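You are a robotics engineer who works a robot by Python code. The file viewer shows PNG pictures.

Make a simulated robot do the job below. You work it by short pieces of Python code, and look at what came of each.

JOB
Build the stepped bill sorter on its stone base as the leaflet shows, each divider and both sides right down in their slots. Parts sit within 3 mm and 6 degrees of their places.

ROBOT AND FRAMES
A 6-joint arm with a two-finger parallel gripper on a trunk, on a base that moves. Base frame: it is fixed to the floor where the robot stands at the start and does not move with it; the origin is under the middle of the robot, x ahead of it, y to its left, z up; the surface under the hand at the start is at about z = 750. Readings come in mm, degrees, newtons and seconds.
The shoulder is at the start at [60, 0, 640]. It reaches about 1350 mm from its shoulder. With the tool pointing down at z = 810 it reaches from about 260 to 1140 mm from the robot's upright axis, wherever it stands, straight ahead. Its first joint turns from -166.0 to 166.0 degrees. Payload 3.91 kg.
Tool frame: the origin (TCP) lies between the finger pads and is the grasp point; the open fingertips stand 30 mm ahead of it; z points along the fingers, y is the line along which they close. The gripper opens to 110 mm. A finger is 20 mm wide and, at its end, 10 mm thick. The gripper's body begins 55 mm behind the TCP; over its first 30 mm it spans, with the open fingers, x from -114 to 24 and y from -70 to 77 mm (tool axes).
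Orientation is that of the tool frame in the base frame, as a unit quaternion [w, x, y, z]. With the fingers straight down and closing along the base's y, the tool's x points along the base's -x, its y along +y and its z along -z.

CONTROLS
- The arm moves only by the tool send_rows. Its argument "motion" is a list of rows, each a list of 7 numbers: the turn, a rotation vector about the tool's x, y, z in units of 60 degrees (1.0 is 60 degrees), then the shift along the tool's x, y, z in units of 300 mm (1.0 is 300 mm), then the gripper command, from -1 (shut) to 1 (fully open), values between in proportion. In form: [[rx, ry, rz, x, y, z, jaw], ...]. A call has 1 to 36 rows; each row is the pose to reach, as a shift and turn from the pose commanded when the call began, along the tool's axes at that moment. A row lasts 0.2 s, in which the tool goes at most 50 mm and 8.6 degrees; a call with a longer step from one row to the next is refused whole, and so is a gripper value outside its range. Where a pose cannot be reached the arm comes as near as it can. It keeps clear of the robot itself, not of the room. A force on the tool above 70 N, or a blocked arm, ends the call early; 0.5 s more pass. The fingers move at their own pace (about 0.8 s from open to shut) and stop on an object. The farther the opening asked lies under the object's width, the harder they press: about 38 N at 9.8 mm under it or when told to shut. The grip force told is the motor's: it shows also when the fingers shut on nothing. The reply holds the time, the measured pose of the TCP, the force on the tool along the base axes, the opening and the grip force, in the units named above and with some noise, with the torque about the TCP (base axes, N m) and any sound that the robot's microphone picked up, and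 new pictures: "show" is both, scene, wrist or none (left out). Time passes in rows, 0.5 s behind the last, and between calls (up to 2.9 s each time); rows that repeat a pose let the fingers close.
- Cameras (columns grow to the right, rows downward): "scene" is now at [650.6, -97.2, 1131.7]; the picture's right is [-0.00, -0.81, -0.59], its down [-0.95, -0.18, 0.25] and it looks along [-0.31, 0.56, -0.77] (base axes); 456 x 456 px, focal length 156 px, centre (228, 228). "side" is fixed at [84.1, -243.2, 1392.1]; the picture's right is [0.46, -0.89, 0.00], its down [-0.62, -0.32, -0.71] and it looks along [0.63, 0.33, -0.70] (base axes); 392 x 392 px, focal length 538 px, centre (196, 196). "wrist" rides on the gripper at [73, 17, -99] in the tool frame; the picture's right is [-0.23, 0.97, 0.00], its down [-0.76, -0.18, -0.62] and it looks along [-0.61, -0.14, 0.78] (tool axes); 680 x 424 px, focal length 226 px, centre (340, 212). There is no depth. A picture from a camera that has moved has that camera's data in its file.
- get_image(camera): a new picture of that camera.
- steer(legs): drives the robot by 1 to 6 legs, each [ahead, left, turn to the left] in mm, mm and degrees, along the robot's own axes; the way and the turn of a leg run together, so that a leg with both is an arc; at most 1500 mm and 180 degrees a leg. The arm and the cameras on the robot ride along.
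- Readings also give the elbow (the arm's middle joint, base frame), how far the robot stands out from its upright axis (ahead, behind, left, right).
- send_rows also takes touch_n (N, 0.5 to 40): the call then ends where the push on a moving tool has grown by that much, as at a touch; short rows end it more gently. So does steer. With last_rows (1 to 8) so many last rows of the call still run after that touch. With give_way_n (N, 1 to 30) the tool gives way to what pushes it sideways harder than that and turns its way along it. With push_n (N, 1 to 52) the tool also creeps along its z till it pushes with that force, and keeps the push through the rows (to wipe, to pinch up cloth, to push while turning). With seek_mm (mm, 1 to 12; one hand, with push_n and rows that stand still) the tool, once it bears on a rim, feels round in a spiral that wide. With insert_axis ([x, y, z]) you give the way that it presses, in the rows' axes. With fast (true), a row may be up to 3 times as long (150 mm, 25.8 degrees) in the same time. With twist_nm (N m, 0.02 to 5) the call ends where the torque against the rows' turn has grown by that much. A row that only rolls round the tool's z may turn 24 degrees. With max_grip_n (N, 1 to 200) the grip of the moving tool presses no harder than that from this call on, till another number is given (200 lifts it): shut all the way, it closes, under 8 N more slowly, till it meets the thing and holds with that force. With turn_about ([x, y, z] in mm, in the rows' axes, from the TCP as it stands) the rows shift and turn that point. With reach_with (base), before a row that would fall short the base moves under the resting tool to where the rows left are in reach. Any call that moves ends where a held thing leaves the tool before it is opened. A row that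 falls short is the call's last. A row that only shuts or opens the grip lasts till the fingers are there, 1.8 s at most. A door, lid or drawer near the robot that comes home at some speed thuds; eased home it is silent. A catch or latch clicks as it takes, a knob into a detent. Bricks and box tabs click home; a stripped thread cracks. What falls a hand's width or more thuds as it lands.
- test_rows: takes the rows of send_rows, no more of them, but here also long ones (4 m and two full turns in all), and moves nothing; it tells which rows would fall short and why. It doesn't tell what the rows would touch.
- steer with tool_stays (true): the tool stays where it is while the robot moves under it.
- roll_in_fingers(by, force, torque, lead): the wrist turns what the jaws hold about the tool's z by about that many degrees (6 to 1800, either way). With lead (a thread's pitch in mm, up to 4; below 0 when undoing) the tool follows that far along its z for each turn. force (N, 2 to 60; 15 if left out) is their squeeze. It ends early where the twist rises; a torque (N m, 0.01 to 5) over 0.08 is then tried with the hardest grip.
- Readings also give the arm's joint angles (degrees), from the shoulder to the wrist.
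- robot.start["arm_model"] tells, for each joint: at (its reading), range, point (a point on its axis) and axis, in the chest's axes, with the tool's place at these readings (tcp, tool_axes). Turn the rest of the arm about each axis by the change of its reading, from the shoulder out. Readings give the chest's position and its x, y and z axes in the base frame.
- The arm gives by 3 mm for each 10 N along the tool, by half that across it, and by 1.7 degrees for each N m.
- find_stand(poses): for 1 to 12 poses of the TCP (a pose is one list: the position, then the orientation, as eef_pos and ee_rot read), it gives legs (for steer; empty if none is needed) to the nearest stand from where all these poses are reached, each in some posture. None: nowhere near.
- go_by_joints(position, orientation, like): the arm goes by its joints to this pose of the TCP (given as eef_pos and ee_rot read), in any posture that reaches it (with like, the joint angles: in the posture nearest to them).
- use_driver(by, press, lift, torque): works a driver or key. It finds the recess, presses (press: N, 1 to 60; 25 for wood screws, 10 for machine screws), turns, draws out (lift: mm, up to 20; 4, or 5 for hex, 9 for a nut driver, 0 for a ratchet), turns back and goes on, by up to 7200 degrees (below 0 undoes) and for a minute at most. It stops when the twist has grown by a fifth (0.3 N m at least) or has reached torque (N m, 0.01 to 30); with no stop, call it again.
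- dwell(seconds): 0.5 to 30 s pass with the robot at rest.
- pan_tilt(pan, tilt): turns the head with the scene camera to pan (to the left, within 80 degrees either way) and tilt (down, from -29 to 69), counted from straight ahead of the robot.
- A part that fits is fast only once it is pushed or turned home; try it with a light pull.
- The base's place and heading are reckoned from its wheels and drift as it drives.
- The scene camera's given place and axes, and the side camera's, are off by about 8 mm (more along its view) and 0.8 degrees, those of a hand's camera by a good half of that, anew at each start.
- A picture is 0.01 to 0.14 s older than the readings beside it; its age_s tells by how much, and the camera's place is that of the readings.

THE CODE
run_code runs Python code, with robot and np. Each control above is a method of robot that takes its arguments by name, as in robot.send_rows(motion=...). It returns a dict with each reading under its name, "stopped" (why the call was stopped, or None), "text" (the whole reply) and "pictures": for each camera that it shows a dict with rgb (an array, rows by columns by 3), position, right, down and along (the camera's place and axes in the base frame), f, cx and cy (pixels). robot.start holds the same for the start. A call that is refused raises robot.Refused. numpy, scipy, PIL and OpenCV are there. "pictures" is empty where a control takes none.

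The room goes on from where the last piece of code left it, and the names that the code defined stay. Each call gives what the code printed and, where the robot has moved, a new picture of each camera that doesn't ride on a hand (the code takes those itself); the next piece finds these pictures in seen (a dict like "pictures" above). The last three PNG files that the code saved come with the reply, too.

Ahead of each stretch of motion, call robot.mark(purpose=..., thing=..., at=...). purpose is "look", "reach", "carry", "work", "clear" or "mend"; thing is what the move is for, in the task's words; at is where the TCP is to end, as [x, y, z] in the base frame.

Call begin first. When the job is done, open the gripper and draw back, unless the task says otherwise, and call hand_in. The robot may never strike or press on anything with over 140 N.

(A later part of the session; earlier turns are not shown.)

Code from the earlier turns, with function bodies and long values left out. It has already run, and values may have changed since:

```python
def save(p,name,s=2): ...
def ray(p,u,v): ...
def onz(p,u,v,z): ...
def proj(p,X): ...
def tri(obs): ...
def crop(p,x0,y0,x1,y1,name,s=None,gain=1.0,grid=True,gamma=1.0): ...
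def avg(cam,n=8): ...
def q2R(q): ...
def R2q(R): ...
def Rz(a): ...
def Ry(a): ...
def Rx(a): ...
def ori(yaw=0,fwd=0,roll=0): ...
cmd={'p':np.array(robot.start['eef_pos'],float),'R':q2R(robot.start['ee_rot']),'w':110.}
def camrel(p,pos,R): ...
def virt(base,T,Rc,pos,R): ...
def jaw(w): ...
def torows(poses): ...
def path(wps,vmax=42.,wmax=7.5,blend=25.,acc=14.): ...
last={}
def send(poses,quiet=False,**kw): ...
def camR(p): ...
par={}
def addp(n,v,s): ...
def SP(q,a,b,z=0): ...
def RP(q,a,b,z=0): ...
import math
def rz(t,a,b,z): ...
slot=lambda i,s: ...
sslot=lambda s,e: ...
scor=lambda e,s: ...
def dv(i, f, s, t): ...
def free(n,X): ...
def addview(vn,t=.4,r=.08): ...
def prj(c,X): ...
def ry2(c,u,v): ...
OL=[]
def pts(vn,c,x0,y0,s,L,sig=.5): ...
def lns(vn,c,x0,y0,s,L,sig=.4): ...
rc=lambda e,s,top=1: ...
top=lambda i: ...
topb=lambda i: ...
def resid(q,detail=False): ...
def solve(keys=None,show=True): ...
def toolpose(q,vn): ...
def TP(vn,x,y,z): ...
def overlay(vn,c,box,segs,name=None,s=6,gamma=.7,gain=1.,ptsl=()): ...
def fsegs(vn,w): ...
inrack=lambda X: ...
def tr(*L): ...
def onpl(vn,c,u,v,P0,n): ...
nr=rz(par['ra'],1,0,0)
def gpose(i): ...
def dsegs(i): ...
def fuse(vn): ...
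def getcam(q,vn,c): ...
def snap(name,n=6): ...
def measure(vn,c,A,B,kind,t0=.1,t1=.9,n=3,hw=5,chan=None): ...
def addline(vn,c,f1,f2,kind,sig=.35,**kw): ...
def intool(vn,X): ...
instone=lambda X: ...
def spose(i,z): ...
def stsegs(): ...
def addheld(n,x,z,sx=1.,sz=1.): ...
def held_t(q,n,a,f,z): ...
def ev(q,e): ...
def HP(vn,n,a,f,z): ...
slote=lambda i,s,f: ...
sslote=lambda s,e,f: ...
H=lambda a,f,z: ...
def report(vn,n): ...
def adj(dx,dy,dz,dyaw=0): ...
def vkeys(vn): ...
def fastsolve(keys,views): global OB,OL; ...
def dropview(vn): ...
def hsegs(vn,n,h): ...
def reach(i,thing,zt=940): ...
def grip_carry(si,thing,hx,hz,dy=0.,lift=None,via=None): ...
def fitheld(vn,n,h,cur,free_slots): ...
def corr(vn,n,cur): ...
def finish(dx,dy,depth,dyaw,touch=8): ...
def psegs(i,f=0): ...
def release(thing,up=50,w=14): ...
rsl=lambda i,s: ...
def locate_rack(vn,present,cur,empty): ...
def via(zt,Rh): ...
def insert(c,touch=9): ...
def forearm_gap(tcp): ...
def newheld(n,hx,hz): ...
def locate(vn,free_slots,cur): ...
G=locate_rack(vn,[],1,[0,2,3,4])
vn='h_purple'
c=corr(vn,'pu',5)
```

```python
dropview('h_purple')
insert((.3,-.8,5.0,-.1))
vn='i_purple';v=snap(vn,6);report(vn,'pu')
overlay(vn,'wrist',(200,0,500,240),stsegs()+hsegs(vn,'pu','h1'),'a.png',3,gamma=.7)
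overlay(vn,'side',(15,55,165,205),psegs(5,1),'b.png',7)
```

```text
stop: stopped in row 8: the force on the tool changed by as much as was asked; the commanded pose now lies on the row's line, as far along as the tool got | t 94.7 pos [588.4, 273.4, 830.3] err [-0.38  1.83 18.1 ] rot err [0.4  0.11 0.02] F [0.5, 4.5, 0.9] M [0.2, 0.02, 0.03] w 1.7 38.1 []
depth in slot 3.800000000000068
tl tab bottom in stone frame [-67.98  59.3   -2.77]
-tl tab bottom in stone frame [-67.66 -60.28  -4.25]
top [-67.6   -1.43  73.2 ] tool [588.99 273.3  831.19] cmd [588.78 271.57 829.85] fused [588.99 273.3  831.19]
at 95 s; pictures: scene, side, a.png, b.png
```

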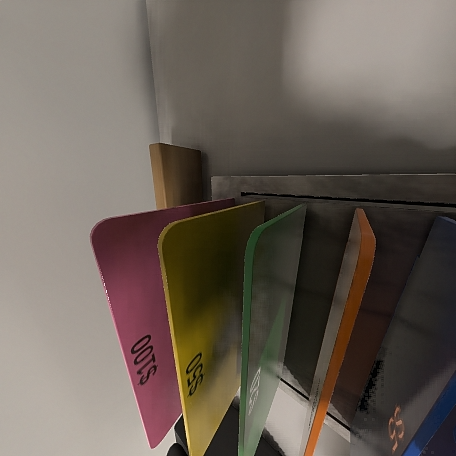

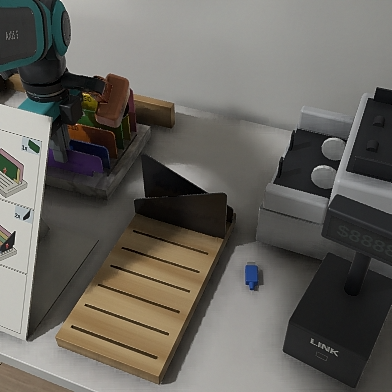

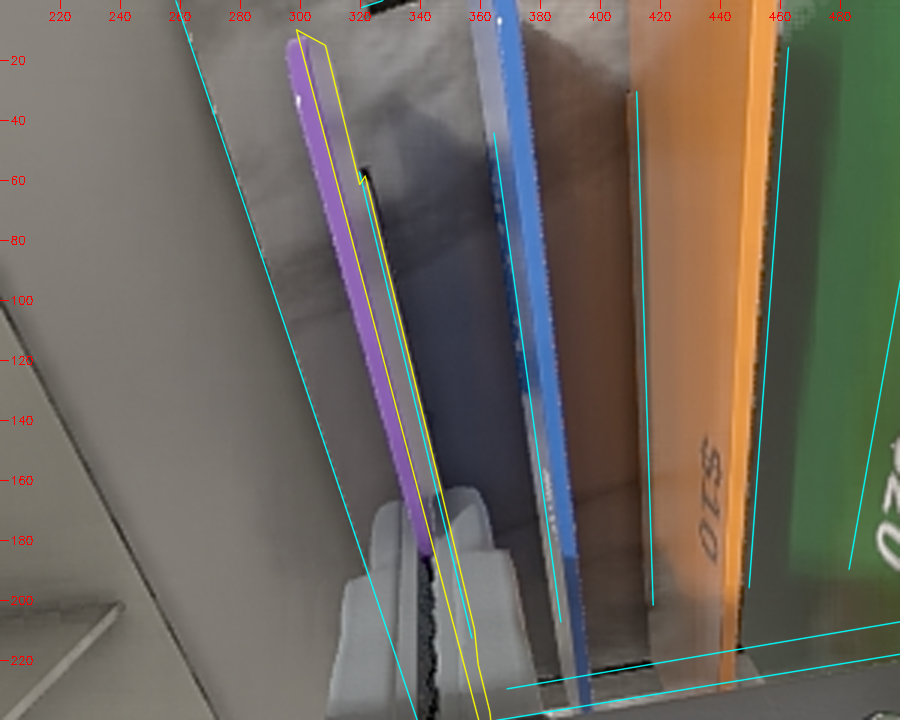

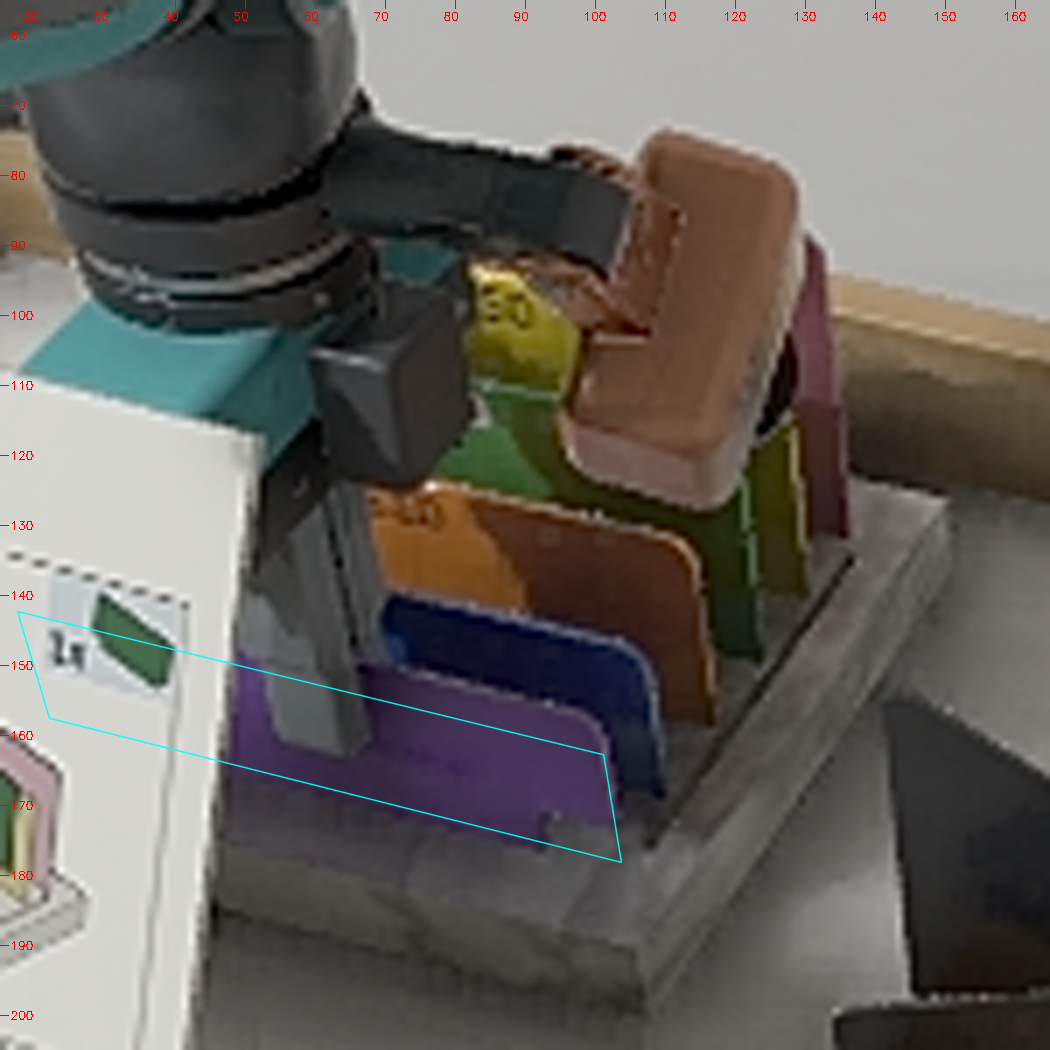

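```python
def finish(dx,dy,depth,dyaw,touch=9):
    p,R=adj(dx,dy,0,dyaw); z0=last['eef_pos'][2]; rem=16.8-depth
    ds=[0,1.2]+list(np.linspace(3.5,rem+4.5,6))
    r=send([(p+[0,0,-d],R,0) for d in ds],True,touch_n=touch)
    if r['stopped']: cmd['R']=R; cmd['p']=np.r_[p[:2],r['eef_pos'][2]-max(0,r['force'][2]+.6)*.3]
    print('depth',depth+z0-r['eef_pos'][2])
finish(.2,1.3,3.6,-.05)
vn='i_purple2';v=snap(vn,6);report(vn,'pu')
overlay(vn,'wrist',(200,0,500,240),stsegs()+hsegs(vn,'pu','h1'),'a.png',3,gamma=.7)
overlay(vn,'side',(15,55,165,205),psegs(5,1),'b.png',7)
```

```text
stop: stopped in row 8: the force on the tool changed by as much as was asked; the commanded pose now lies on the row's line, as far along as the tool got | t 97.1 pos [588.0, 273.7, 816.6] err [-0.8   0.82  4.45] rot err [-0.16 -0.01  0.23] F [0.3, 2.0, 1.6] M [-0.06, -0.04, -0.04] w 1.7 38.3 []
depth 17.299999999999955
tl tab bottom in stone frame [-68.06  59.69 -17.03]
-tl tab bottom in stone frame [-67.76 -59.89 -17.42]
top [-67.69  -0.35  59.49] tool [588.78 274.21 817.54] cmd [588.8  272.88 815.94] fused [588.78 274.21 817.54]
at 97 s; pictures: scene, side, a.png, b.png
```

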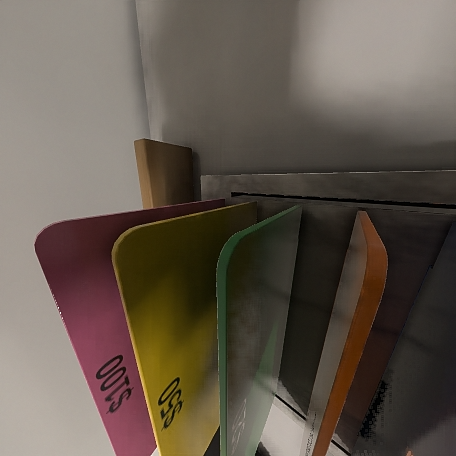

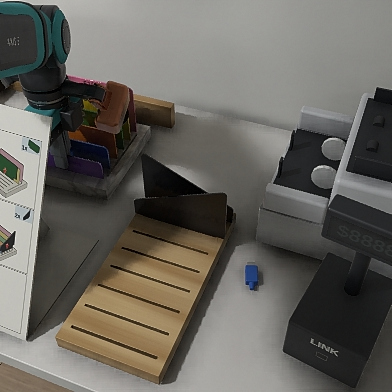

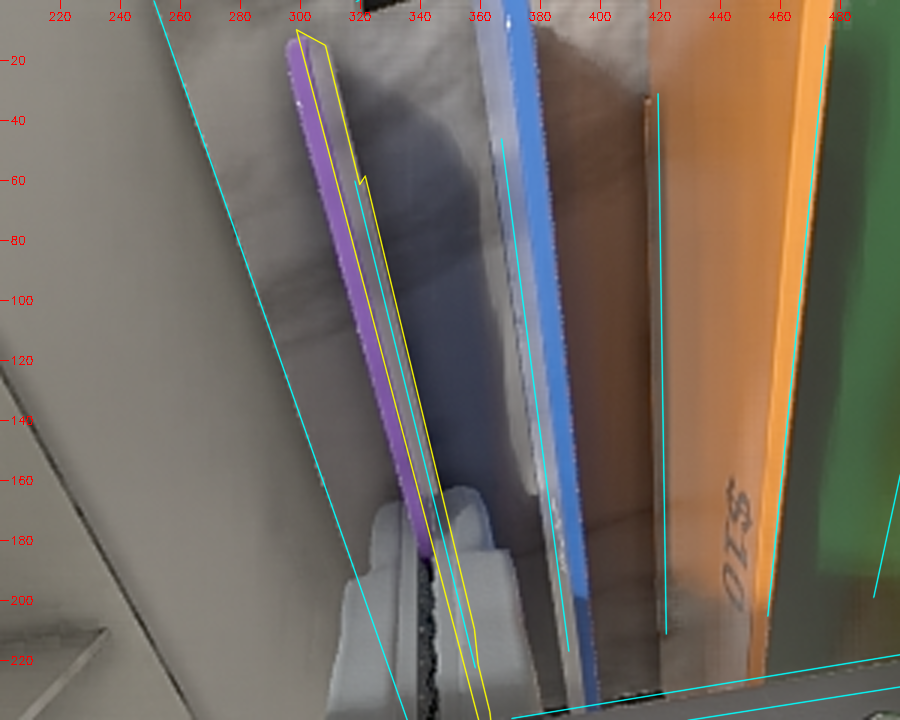

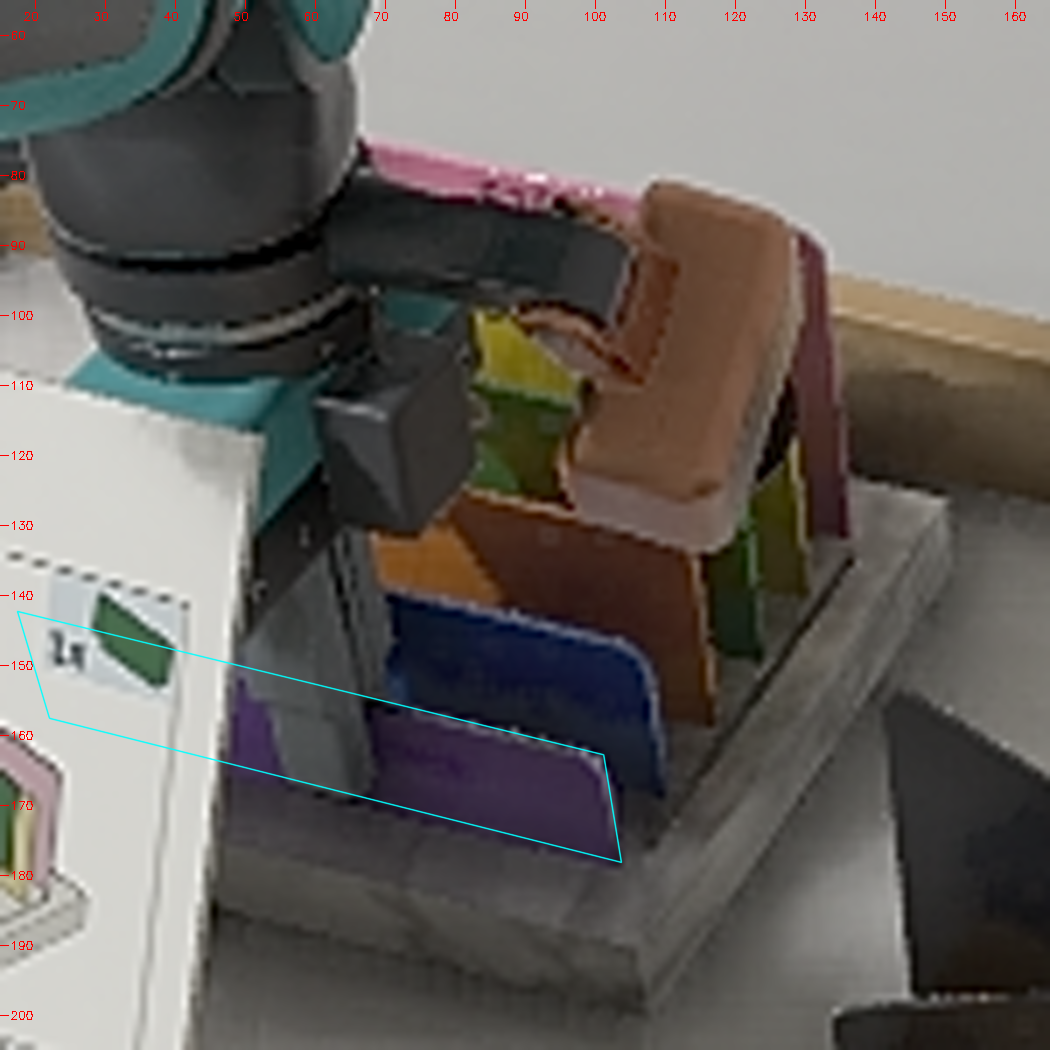

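```python
addp('ew',75.5,5);addp('eH',99,8);addp('eL',27,8);addp('y6',0,1);addp('y7',0,1)
def sv(i,f,e,t): # e=+1 tall end
    sg=-1 if i==6 else 1
    def fn(q):
        h=t*((q['eH']+q['eL'])/2+e*(q['eH']-q['eL'])/2)
        return RP(q,i*q['rp']+f*1.4+h*math.radians(q[f'l{i}']),q[f'y{i}']+sg*e*q['ew'],h)
    return fn
def ssegs(i,f=0):
    Q=[sv(i,f,e,t)(par) for e,t in[(1,0),(1,1),(-1,1),(-1,0)]]
    return list(zip(Q,Q[1:]+Q[:1]))
overlay('i_purple2','side',(120,140,250,260),ssegs(6)+ssegs(7),'a.png',9,gamma=.6)
overlay('g_orange','scene',(140,180,330,440),ssegs(6,-1)+ssegs(7,-1)+[(rsl(5,1)(par),rsl(5,-1)(par))],'b.png',5,gamma=.55)
overlay('g_yellow','scene',(250,190,456,456),ssegs(6)+ssegs(7),'c.png',5,gamma=.55)
```

```text
at 97 s; pictures: a.png, b.png, c.png
```

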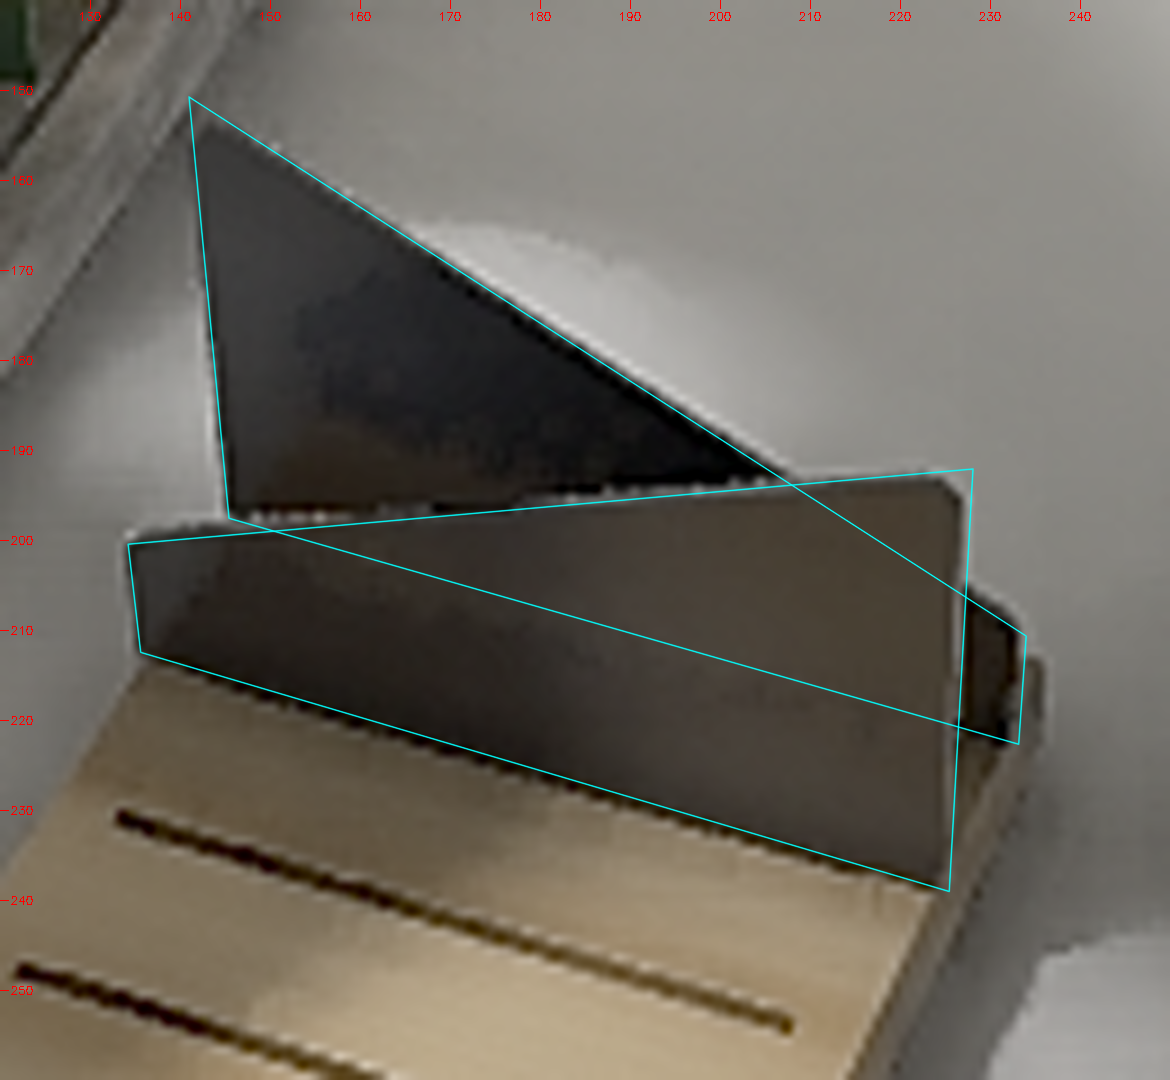

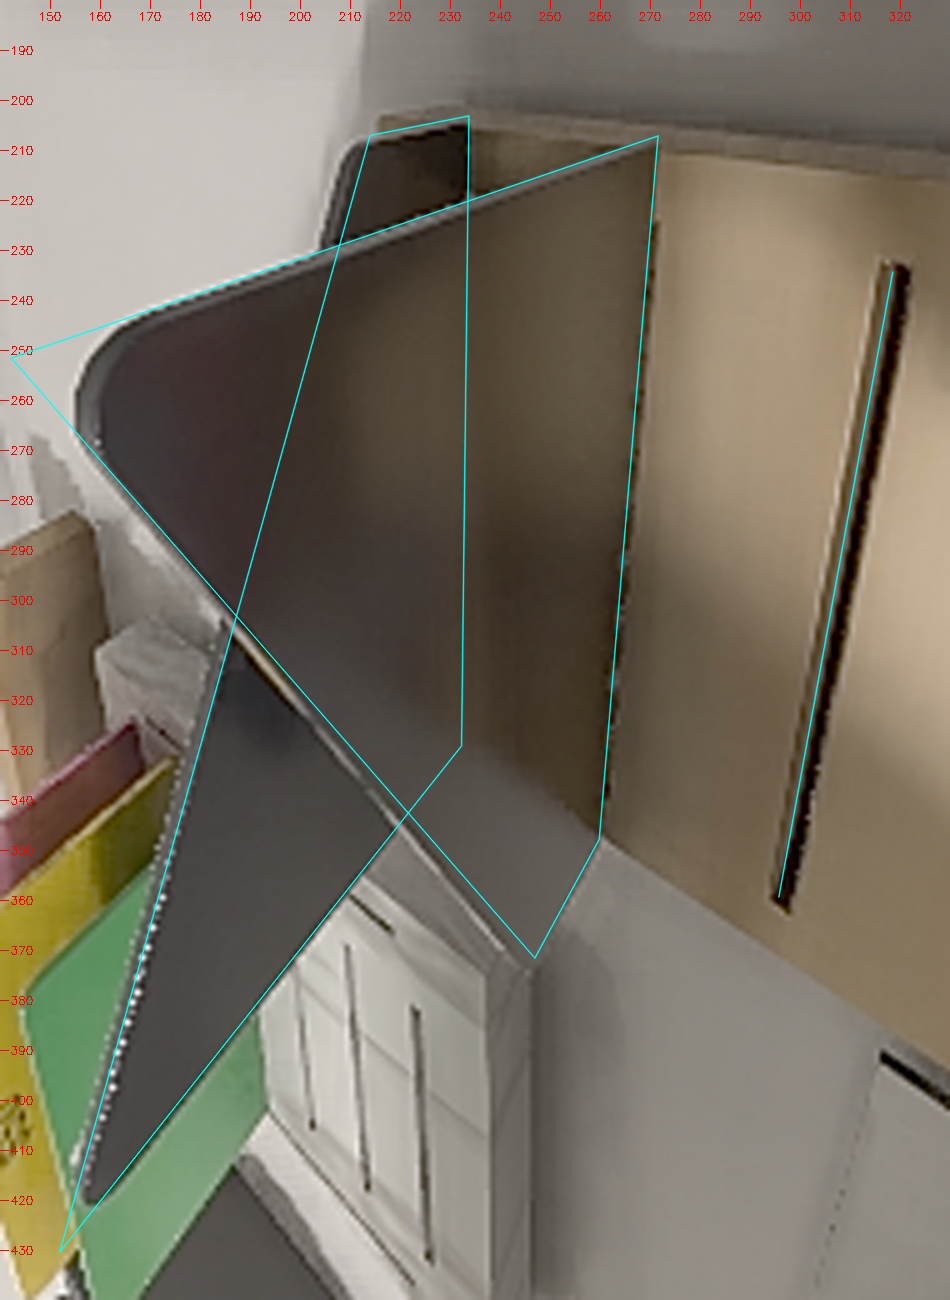

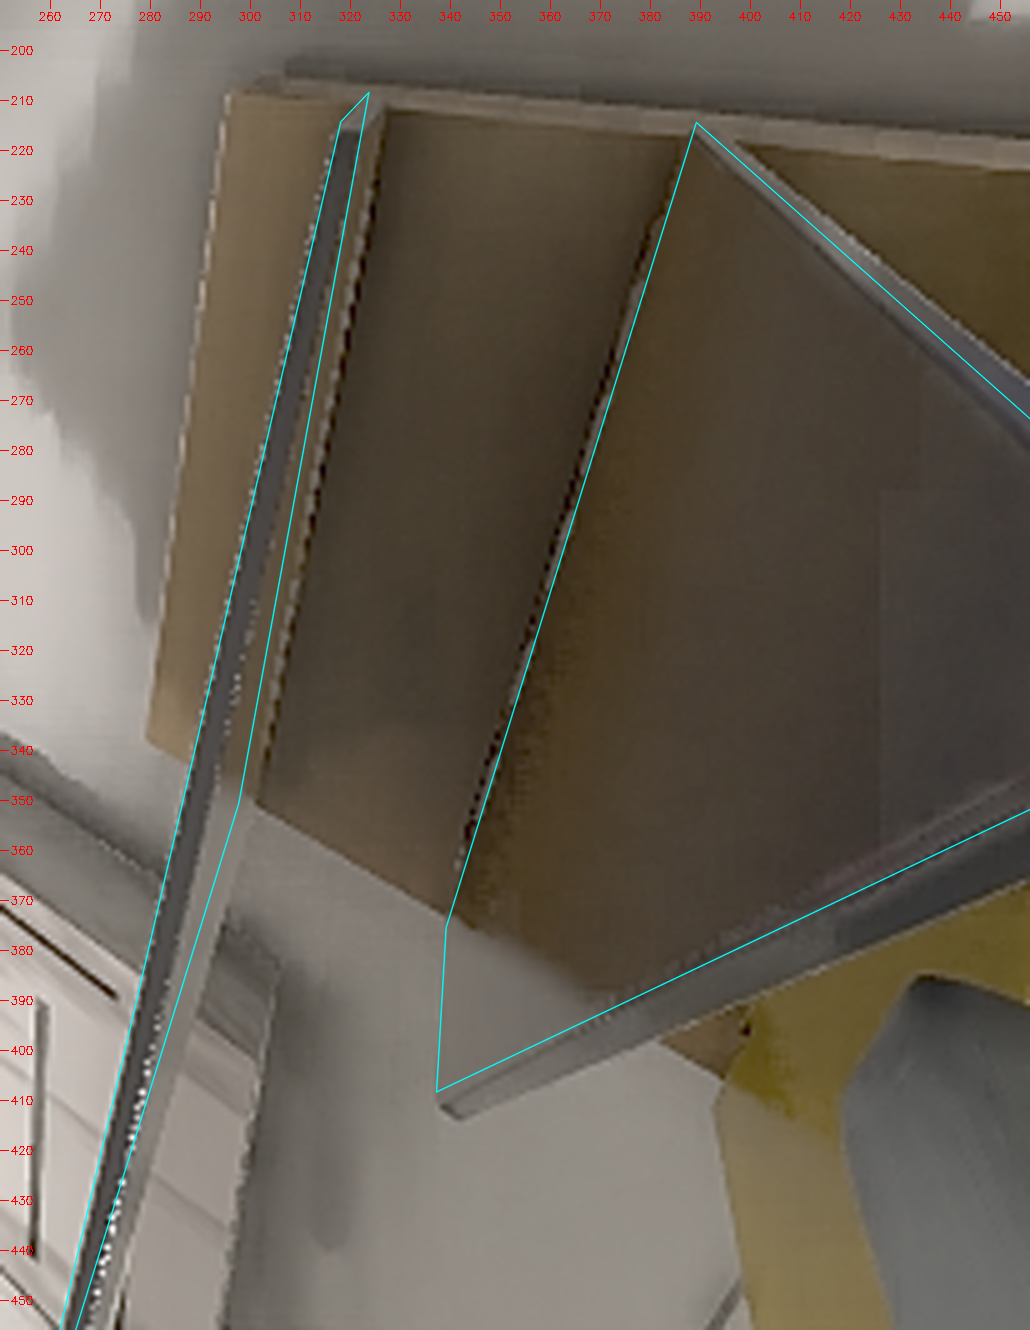

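```python
par.update(ew=75.,eH=98.,eL=31.)
print('printer',tr(('pre_pink','scene',748/3,1195/3),('start','scene',338/2.5,484/2.5))[0],tr(('pre_pink','scene',185+246/9,255+984/9),('start','scene',392/2.5,386/2.5)),tr(('pre_pink','scene',748/3,1195/3),('start','scene',399/2.5,478/2.5)))
release('purple $1 divider',up=70,w=13)
v=snap('r_purple',6)
BIAS=np.array([1.0,.3,2.0]);HZ=76.5
g=RP(par,6*par['rp'],0,HZ);Rg=ori(par['ra']-90)
robot.mark(purpose='reach',thing='first side',at=g.tolist());g=g-BIAS
ps=path([(np.r_[RP(par,250,185)[:2],938],cmd['R'],16),(np.r_[g[:2],938],Rg,20),(g,Rg,20)],blend=35,acc=9)
send(ps,True)
vn='g_s1';v=snap(vn,8)
overlay(vn,'wrist',(110,0,540,280),fsegs(vn,last['grip_width'])+ssegs(6)+ssegs(7)+[(rsl(i,1)(par),rsl(i,-1)(par)) for i in range(6)],'a.png',3)
crop(v['wrist'],220,0,420,200,'b.png',6,gamma=.6)
```

```text
printer [609.53 471.91 842.18] (array([757.26, 561.77, 752.67]), [array([-0.04, -1.01]), array([-0.46,  0.43])]) (array([613.08, 579.06, 744.28]), [array([0.28, 2.37]), array([ 0.79, -0.72])])
stop: None | t 99.1 pos [590.3, 271.9, 888.1] err [ 1.5  -0.98  1.28] rot err [-0.09  0.08  0.23] F [-0.9, -0.6, 0.3] M [-0.01, -0.02, -0.02] w 12.8 0.0 []
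stop: None | t 102.1 pos [566.4, 38.8, 846.7] err [-0.01 -0.59  0.87] rot err [-0.09  0.24  0.08] F [0.0, 0.3, -0.7] M [-0.02, -0.01, -0.01] w 20.0 0.0 []
at 102 s; pictures: scene, side, a.png, b.png
```

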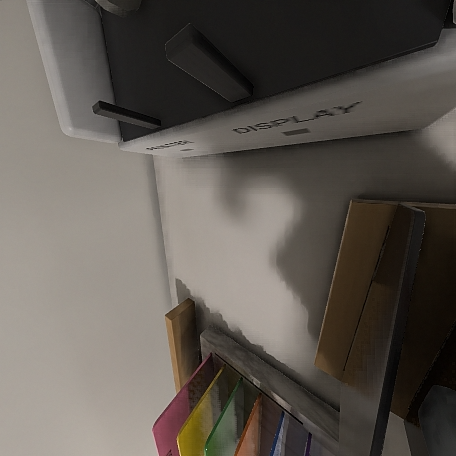

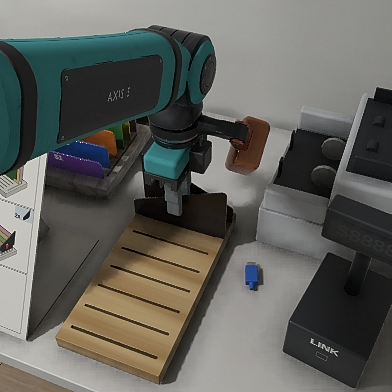

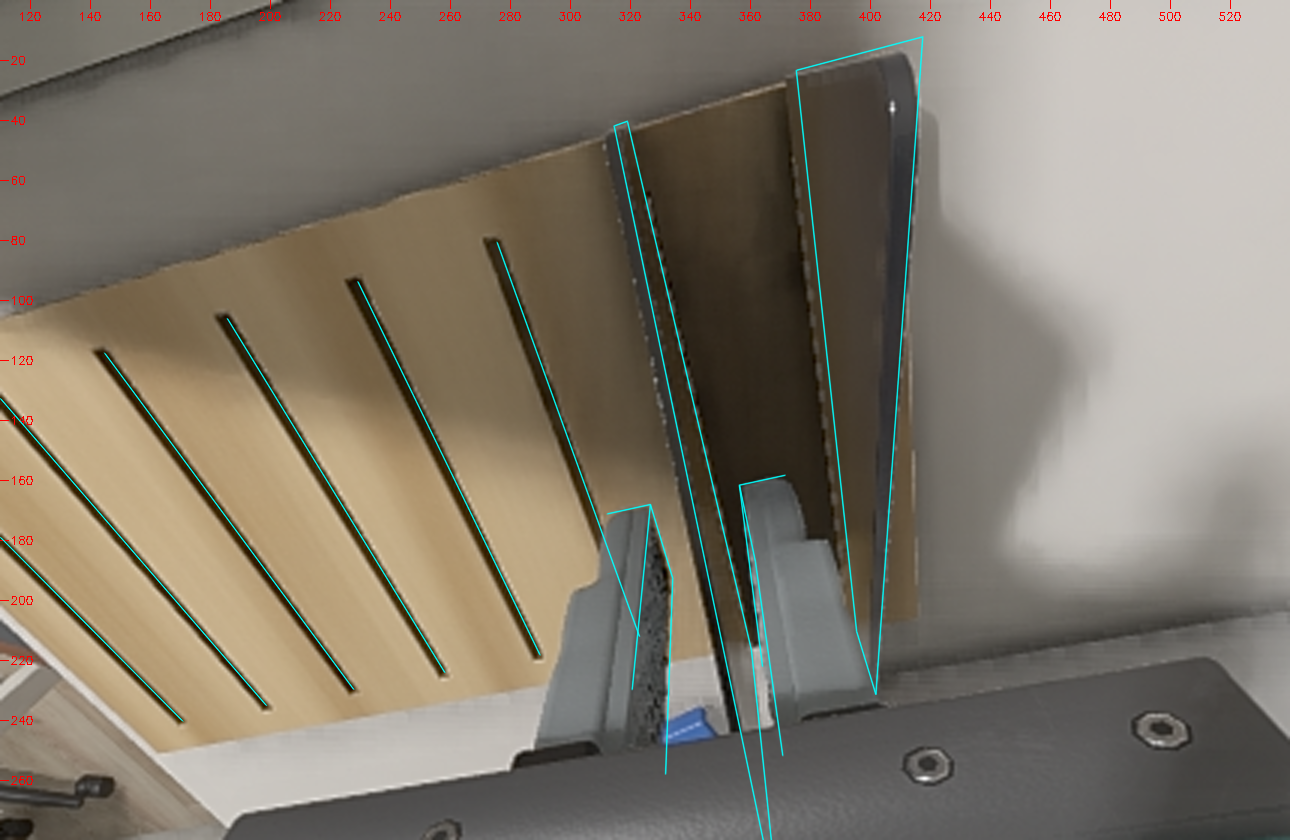

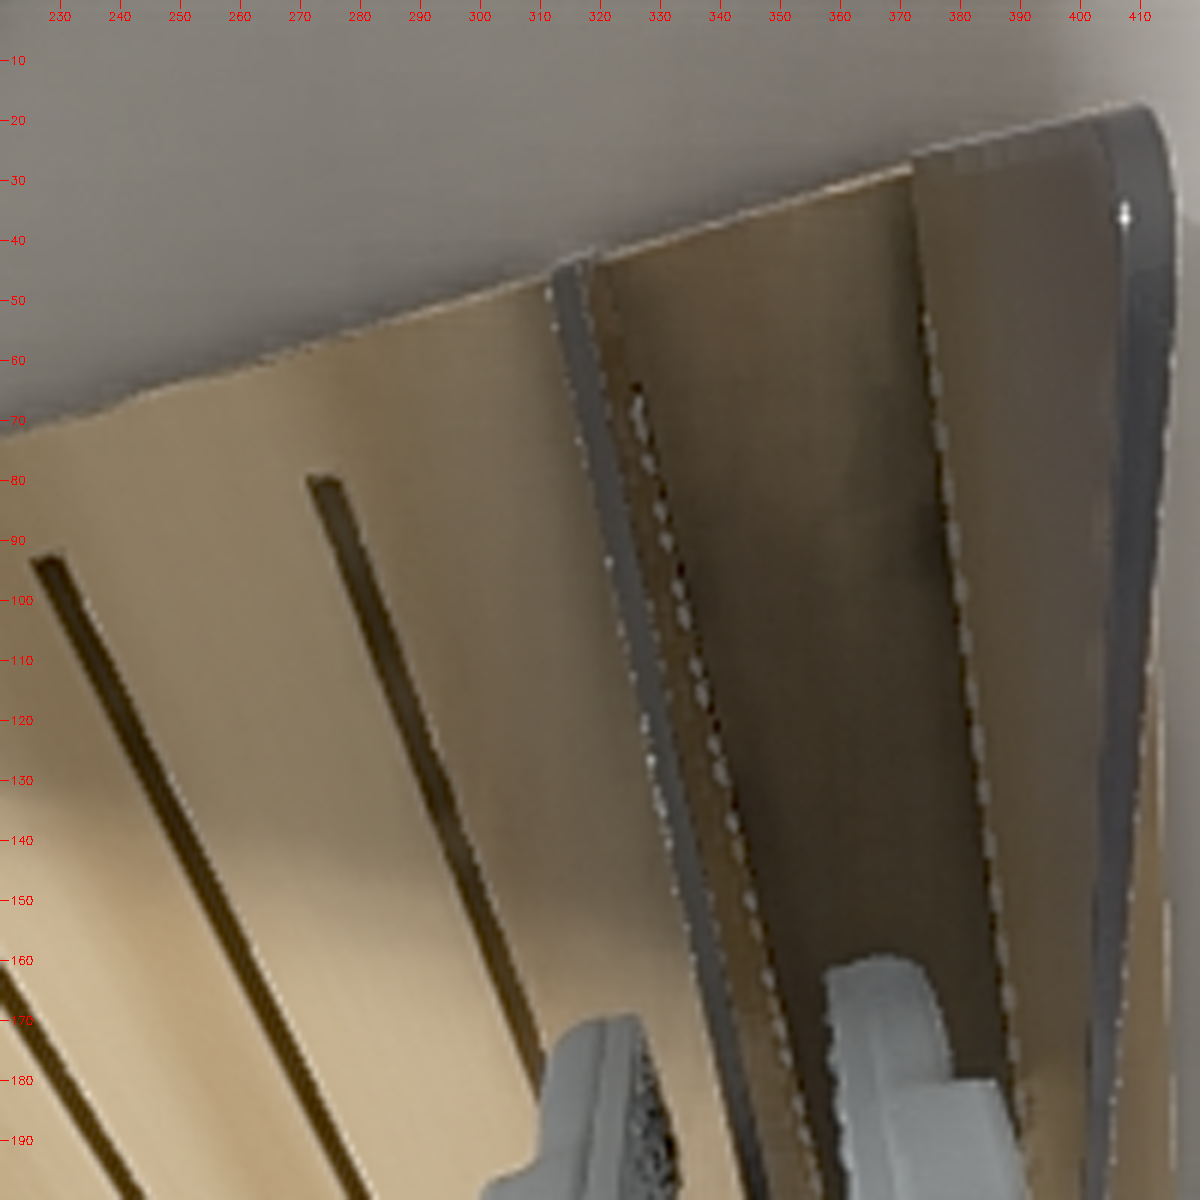

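```python
print('printer top',tr(('pre_pink','scene',711/3,1287/3),('start','scene',338/2.5,484/2.5)))
def slotend(vn,c,fn,across,hw=3):
    X=fn(par); m=measure(vn,c,X-across*1.0,X+across*1.0,'edge',t0=0,t1=1,n=1,hw=hw)
    for uv,x,wd in m: OL.append((vn,c,lambda q:fn(q)-across*5,lambda q:fn(q)+across*5,uv[0],uv[1],.35))
    return [round(float(x),1) for _,x,_ in m]
addp('rl',60.8,1.5)
rse=lambda i,s:(lambda q:RP(q,i*q['rp'],s*q['rl']))
for it in range(2):
    dropview(vn)
    for i in range(2,6): addline(vn,'wrist',rsl(i,1),rsl(i,-1),'dark',t0=.1,t1=.65 if i==5 else .9,hw=8,n=2,sig=.2)
    for i in range(2,6):
        print(i,[slotend(vn,'wrist',rse(i,s),nr) for s in((1,) if i==5 else (1,-1))],end=' ')
    fastsolve(vkeys(vn)+['rl'],[vn])
print(par['rl'],[intool(vn,sv(6,0,e,t)(par)) for e in(1,-1) for t in(0,1)],'bias',toolpose(par,vn)[0]-cmd['p'])
print('s1 low end',inrack(onpl(vn,'wrist',220+594/6,250/6,RP(par,6*par['rp'],0),np.array([0,0,1.]))),'s1 slot end',inrack(onpl(vn,'wrist',220+637/6,383/6,RP(par,0,0),np.array([0,0,1.]))))
print('s2 tall end',inrack(onpl(vn,'wrist',220+911/6,155/6,RP(par,6*par['rp'],0),np.array([0,0,1.]))),'s2 slot end',inrack(onpl(vn,'wrist',220+919/6,287/6,RP(par,0,0),np.array([0,0,1.]))))
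print('s1 top',measure(vn,'wrist',sv(6,0,-1,1)(par),sv(6,0,1,1)(par),'bright',t0=.08,t1=.5,n=3,hw=7,chan=[-1,0,1]))
overlay(vn,'scene',(300,185,456,456),ssegs(7,1)+[(rse(7,1)(par),rse(7,-1)(par))],'a.png',5,gamma=.55)
```

```text
printer top (array([608.97, 660.66, 802.41]), [array([-0.2 ,  9.92]), array([ 3.4 , -2.25])])
2 [[-0.9], [0.9]] 3 [[-1.1], [1.4]] 4 [[-0.7], [1.2]] 5 [[-0.9]] n 15 rms px 0.16 []
2 [[-0.4], [-0.2]] 3 [[-0.5], [0.2]] 4 [[0.0], [0.0]] 5 [[-0.3]] n 15 rms px 0.16 []
61.93824230612732 [array([-74.53,  -0.28,  75.94]), array([-74.62,  -0.72, -22.06]), array([75.47, -0.16, 75.79]), array([75.44, -0.3 , 44.79])] bias [ 1.6  -0.04  1.36]
s1 low end [217.4  74.8   0. ] s1 slot end [218.68  62.23   0.  ]
s2 tall end [251.49  74.77   0.  ] s2 slot end [250.72  63.61   0.  ]
s1 top [(array([323.65,  92.42]), np.float64(-0.40000000000002345), np.float64(5.099999999999982)), (array([332.48, 134.82]), np.float64(-0.3000000000000238), np.float64(4.899999999999983)), (array([340.87, 173.88]), np.float64(-0.45000000000002327), np.float64(4.799999999999983))]
at 102 s; pictures: a.png
```

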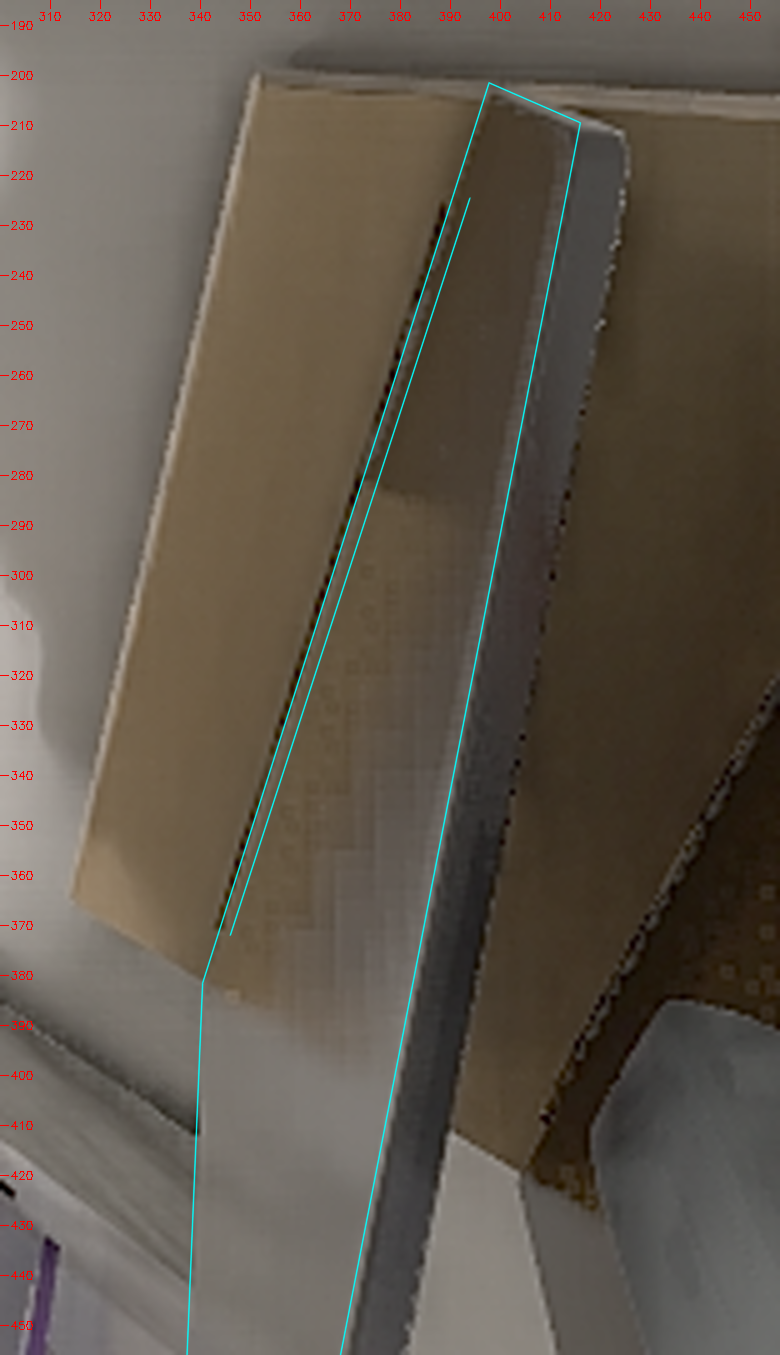

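```python
dropview('g_s1')
p=cmd['p']+cmd['R']@np.array([0,-.1,0])
r=send([(p,cmd['R'],10),(p,cmd['R'],0)],True)
assert r['stopped'] is None and 1<r['grip_width']<4 and np.linalg.norm(r['force'])<12
v=snap('c_s1',4)
SB=np.array([0.8,1.0,1.0]);hz=75.9;zt=869+hz+17+28
Rs=ori(par['sa']);h=SP(par,0,par['so']+3,hz+par['td']+15)-SB;out=rz(par['sa'],0,1,0)
p0=cmd['p'].copy()
ps=path([(p0+[0,0,55],cmd['R'],0),(np.r_[p0[:2],zt],cmd['R'],0),(np.r_[SP(par,0,50)[:2],zt],Rs,0),(np.r_[(h+out*14)[:2],zt],Rs,0),(h+out*5+[0,0,35],Rs,0),(h,Rs,0)],blend=22,acc=7)
t=robot.test_rows(motion=torows(ps))['text'];print(len(ps),t);assert 'every row' in t
robot.mark(purpose='carry',thing='first side',at=SP(par,0,par['so'],hz).tolist())
send(ps,True)
vn='h_s1';v=snap(vn,10)
newheld('s1',.2,hz)
def shsegs(vn,n,f=1):
    Q=[HP(vn,n,a,f,z)(par) for a,z in[('ew','-eL'),('ew',0),('tl',0),('tl','td'),('-tl','td'),('-tl',0),('-ew',0),('-ew','-eH')]]
    return [(a,b,(255,255,0)) for a,b in zip(Q,Q[1:]+Q[:1])]
report(vn,'s1')
overlay(vn,'wrist',(90,0,420,260),stsegs()[6:]+shsegs(vn,'s1')+sum([psegs(i) for i in range(6)],[]),'a.png',4,gamma=.7)
crop(v['wrist'],240,0,400,220,'b.png',6,gamma=.7)
overlay(vn,'scene',(256,156,456,456),stsegs()[6:]+shsegs(vn,'s1'),'c.png',4,gamma=.7)
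```

```text
stop: None | t 103.5 pos [566.3, 38.8, 846.8] err [-0.01 -0.58  0.97] rot err [-0.08 -0.09  0.08] F [0.0, -0.3, 0.3] M [0.0, 0.02, 0.04] w 1.8 38.8 []
25 every row is in reach
stop: None | t 109.5 pos [640.8, 375.1, 882.1] err [-1.75 -0.02  0.7 ] rot err [-0.01  0.11 -0.1 ] F [0.7, -0.3, 0.1] M [0.0, 0.01, 0.02] w 1.8 37.3 []
tl tab bottom in stone frame [-64.1   86.55  14.61]
-tl tab bottom in stone frame [55.49 86.28 14.41]
top [-4.18 86.73 91.22] tool [639.41 375.74 881.9 ] cmd [642.55 375.12 881.4 ] fused [639.41 375.74 881.9 ]
at 110 s; pictures: scene, side, a.png, b.png, c.png
```

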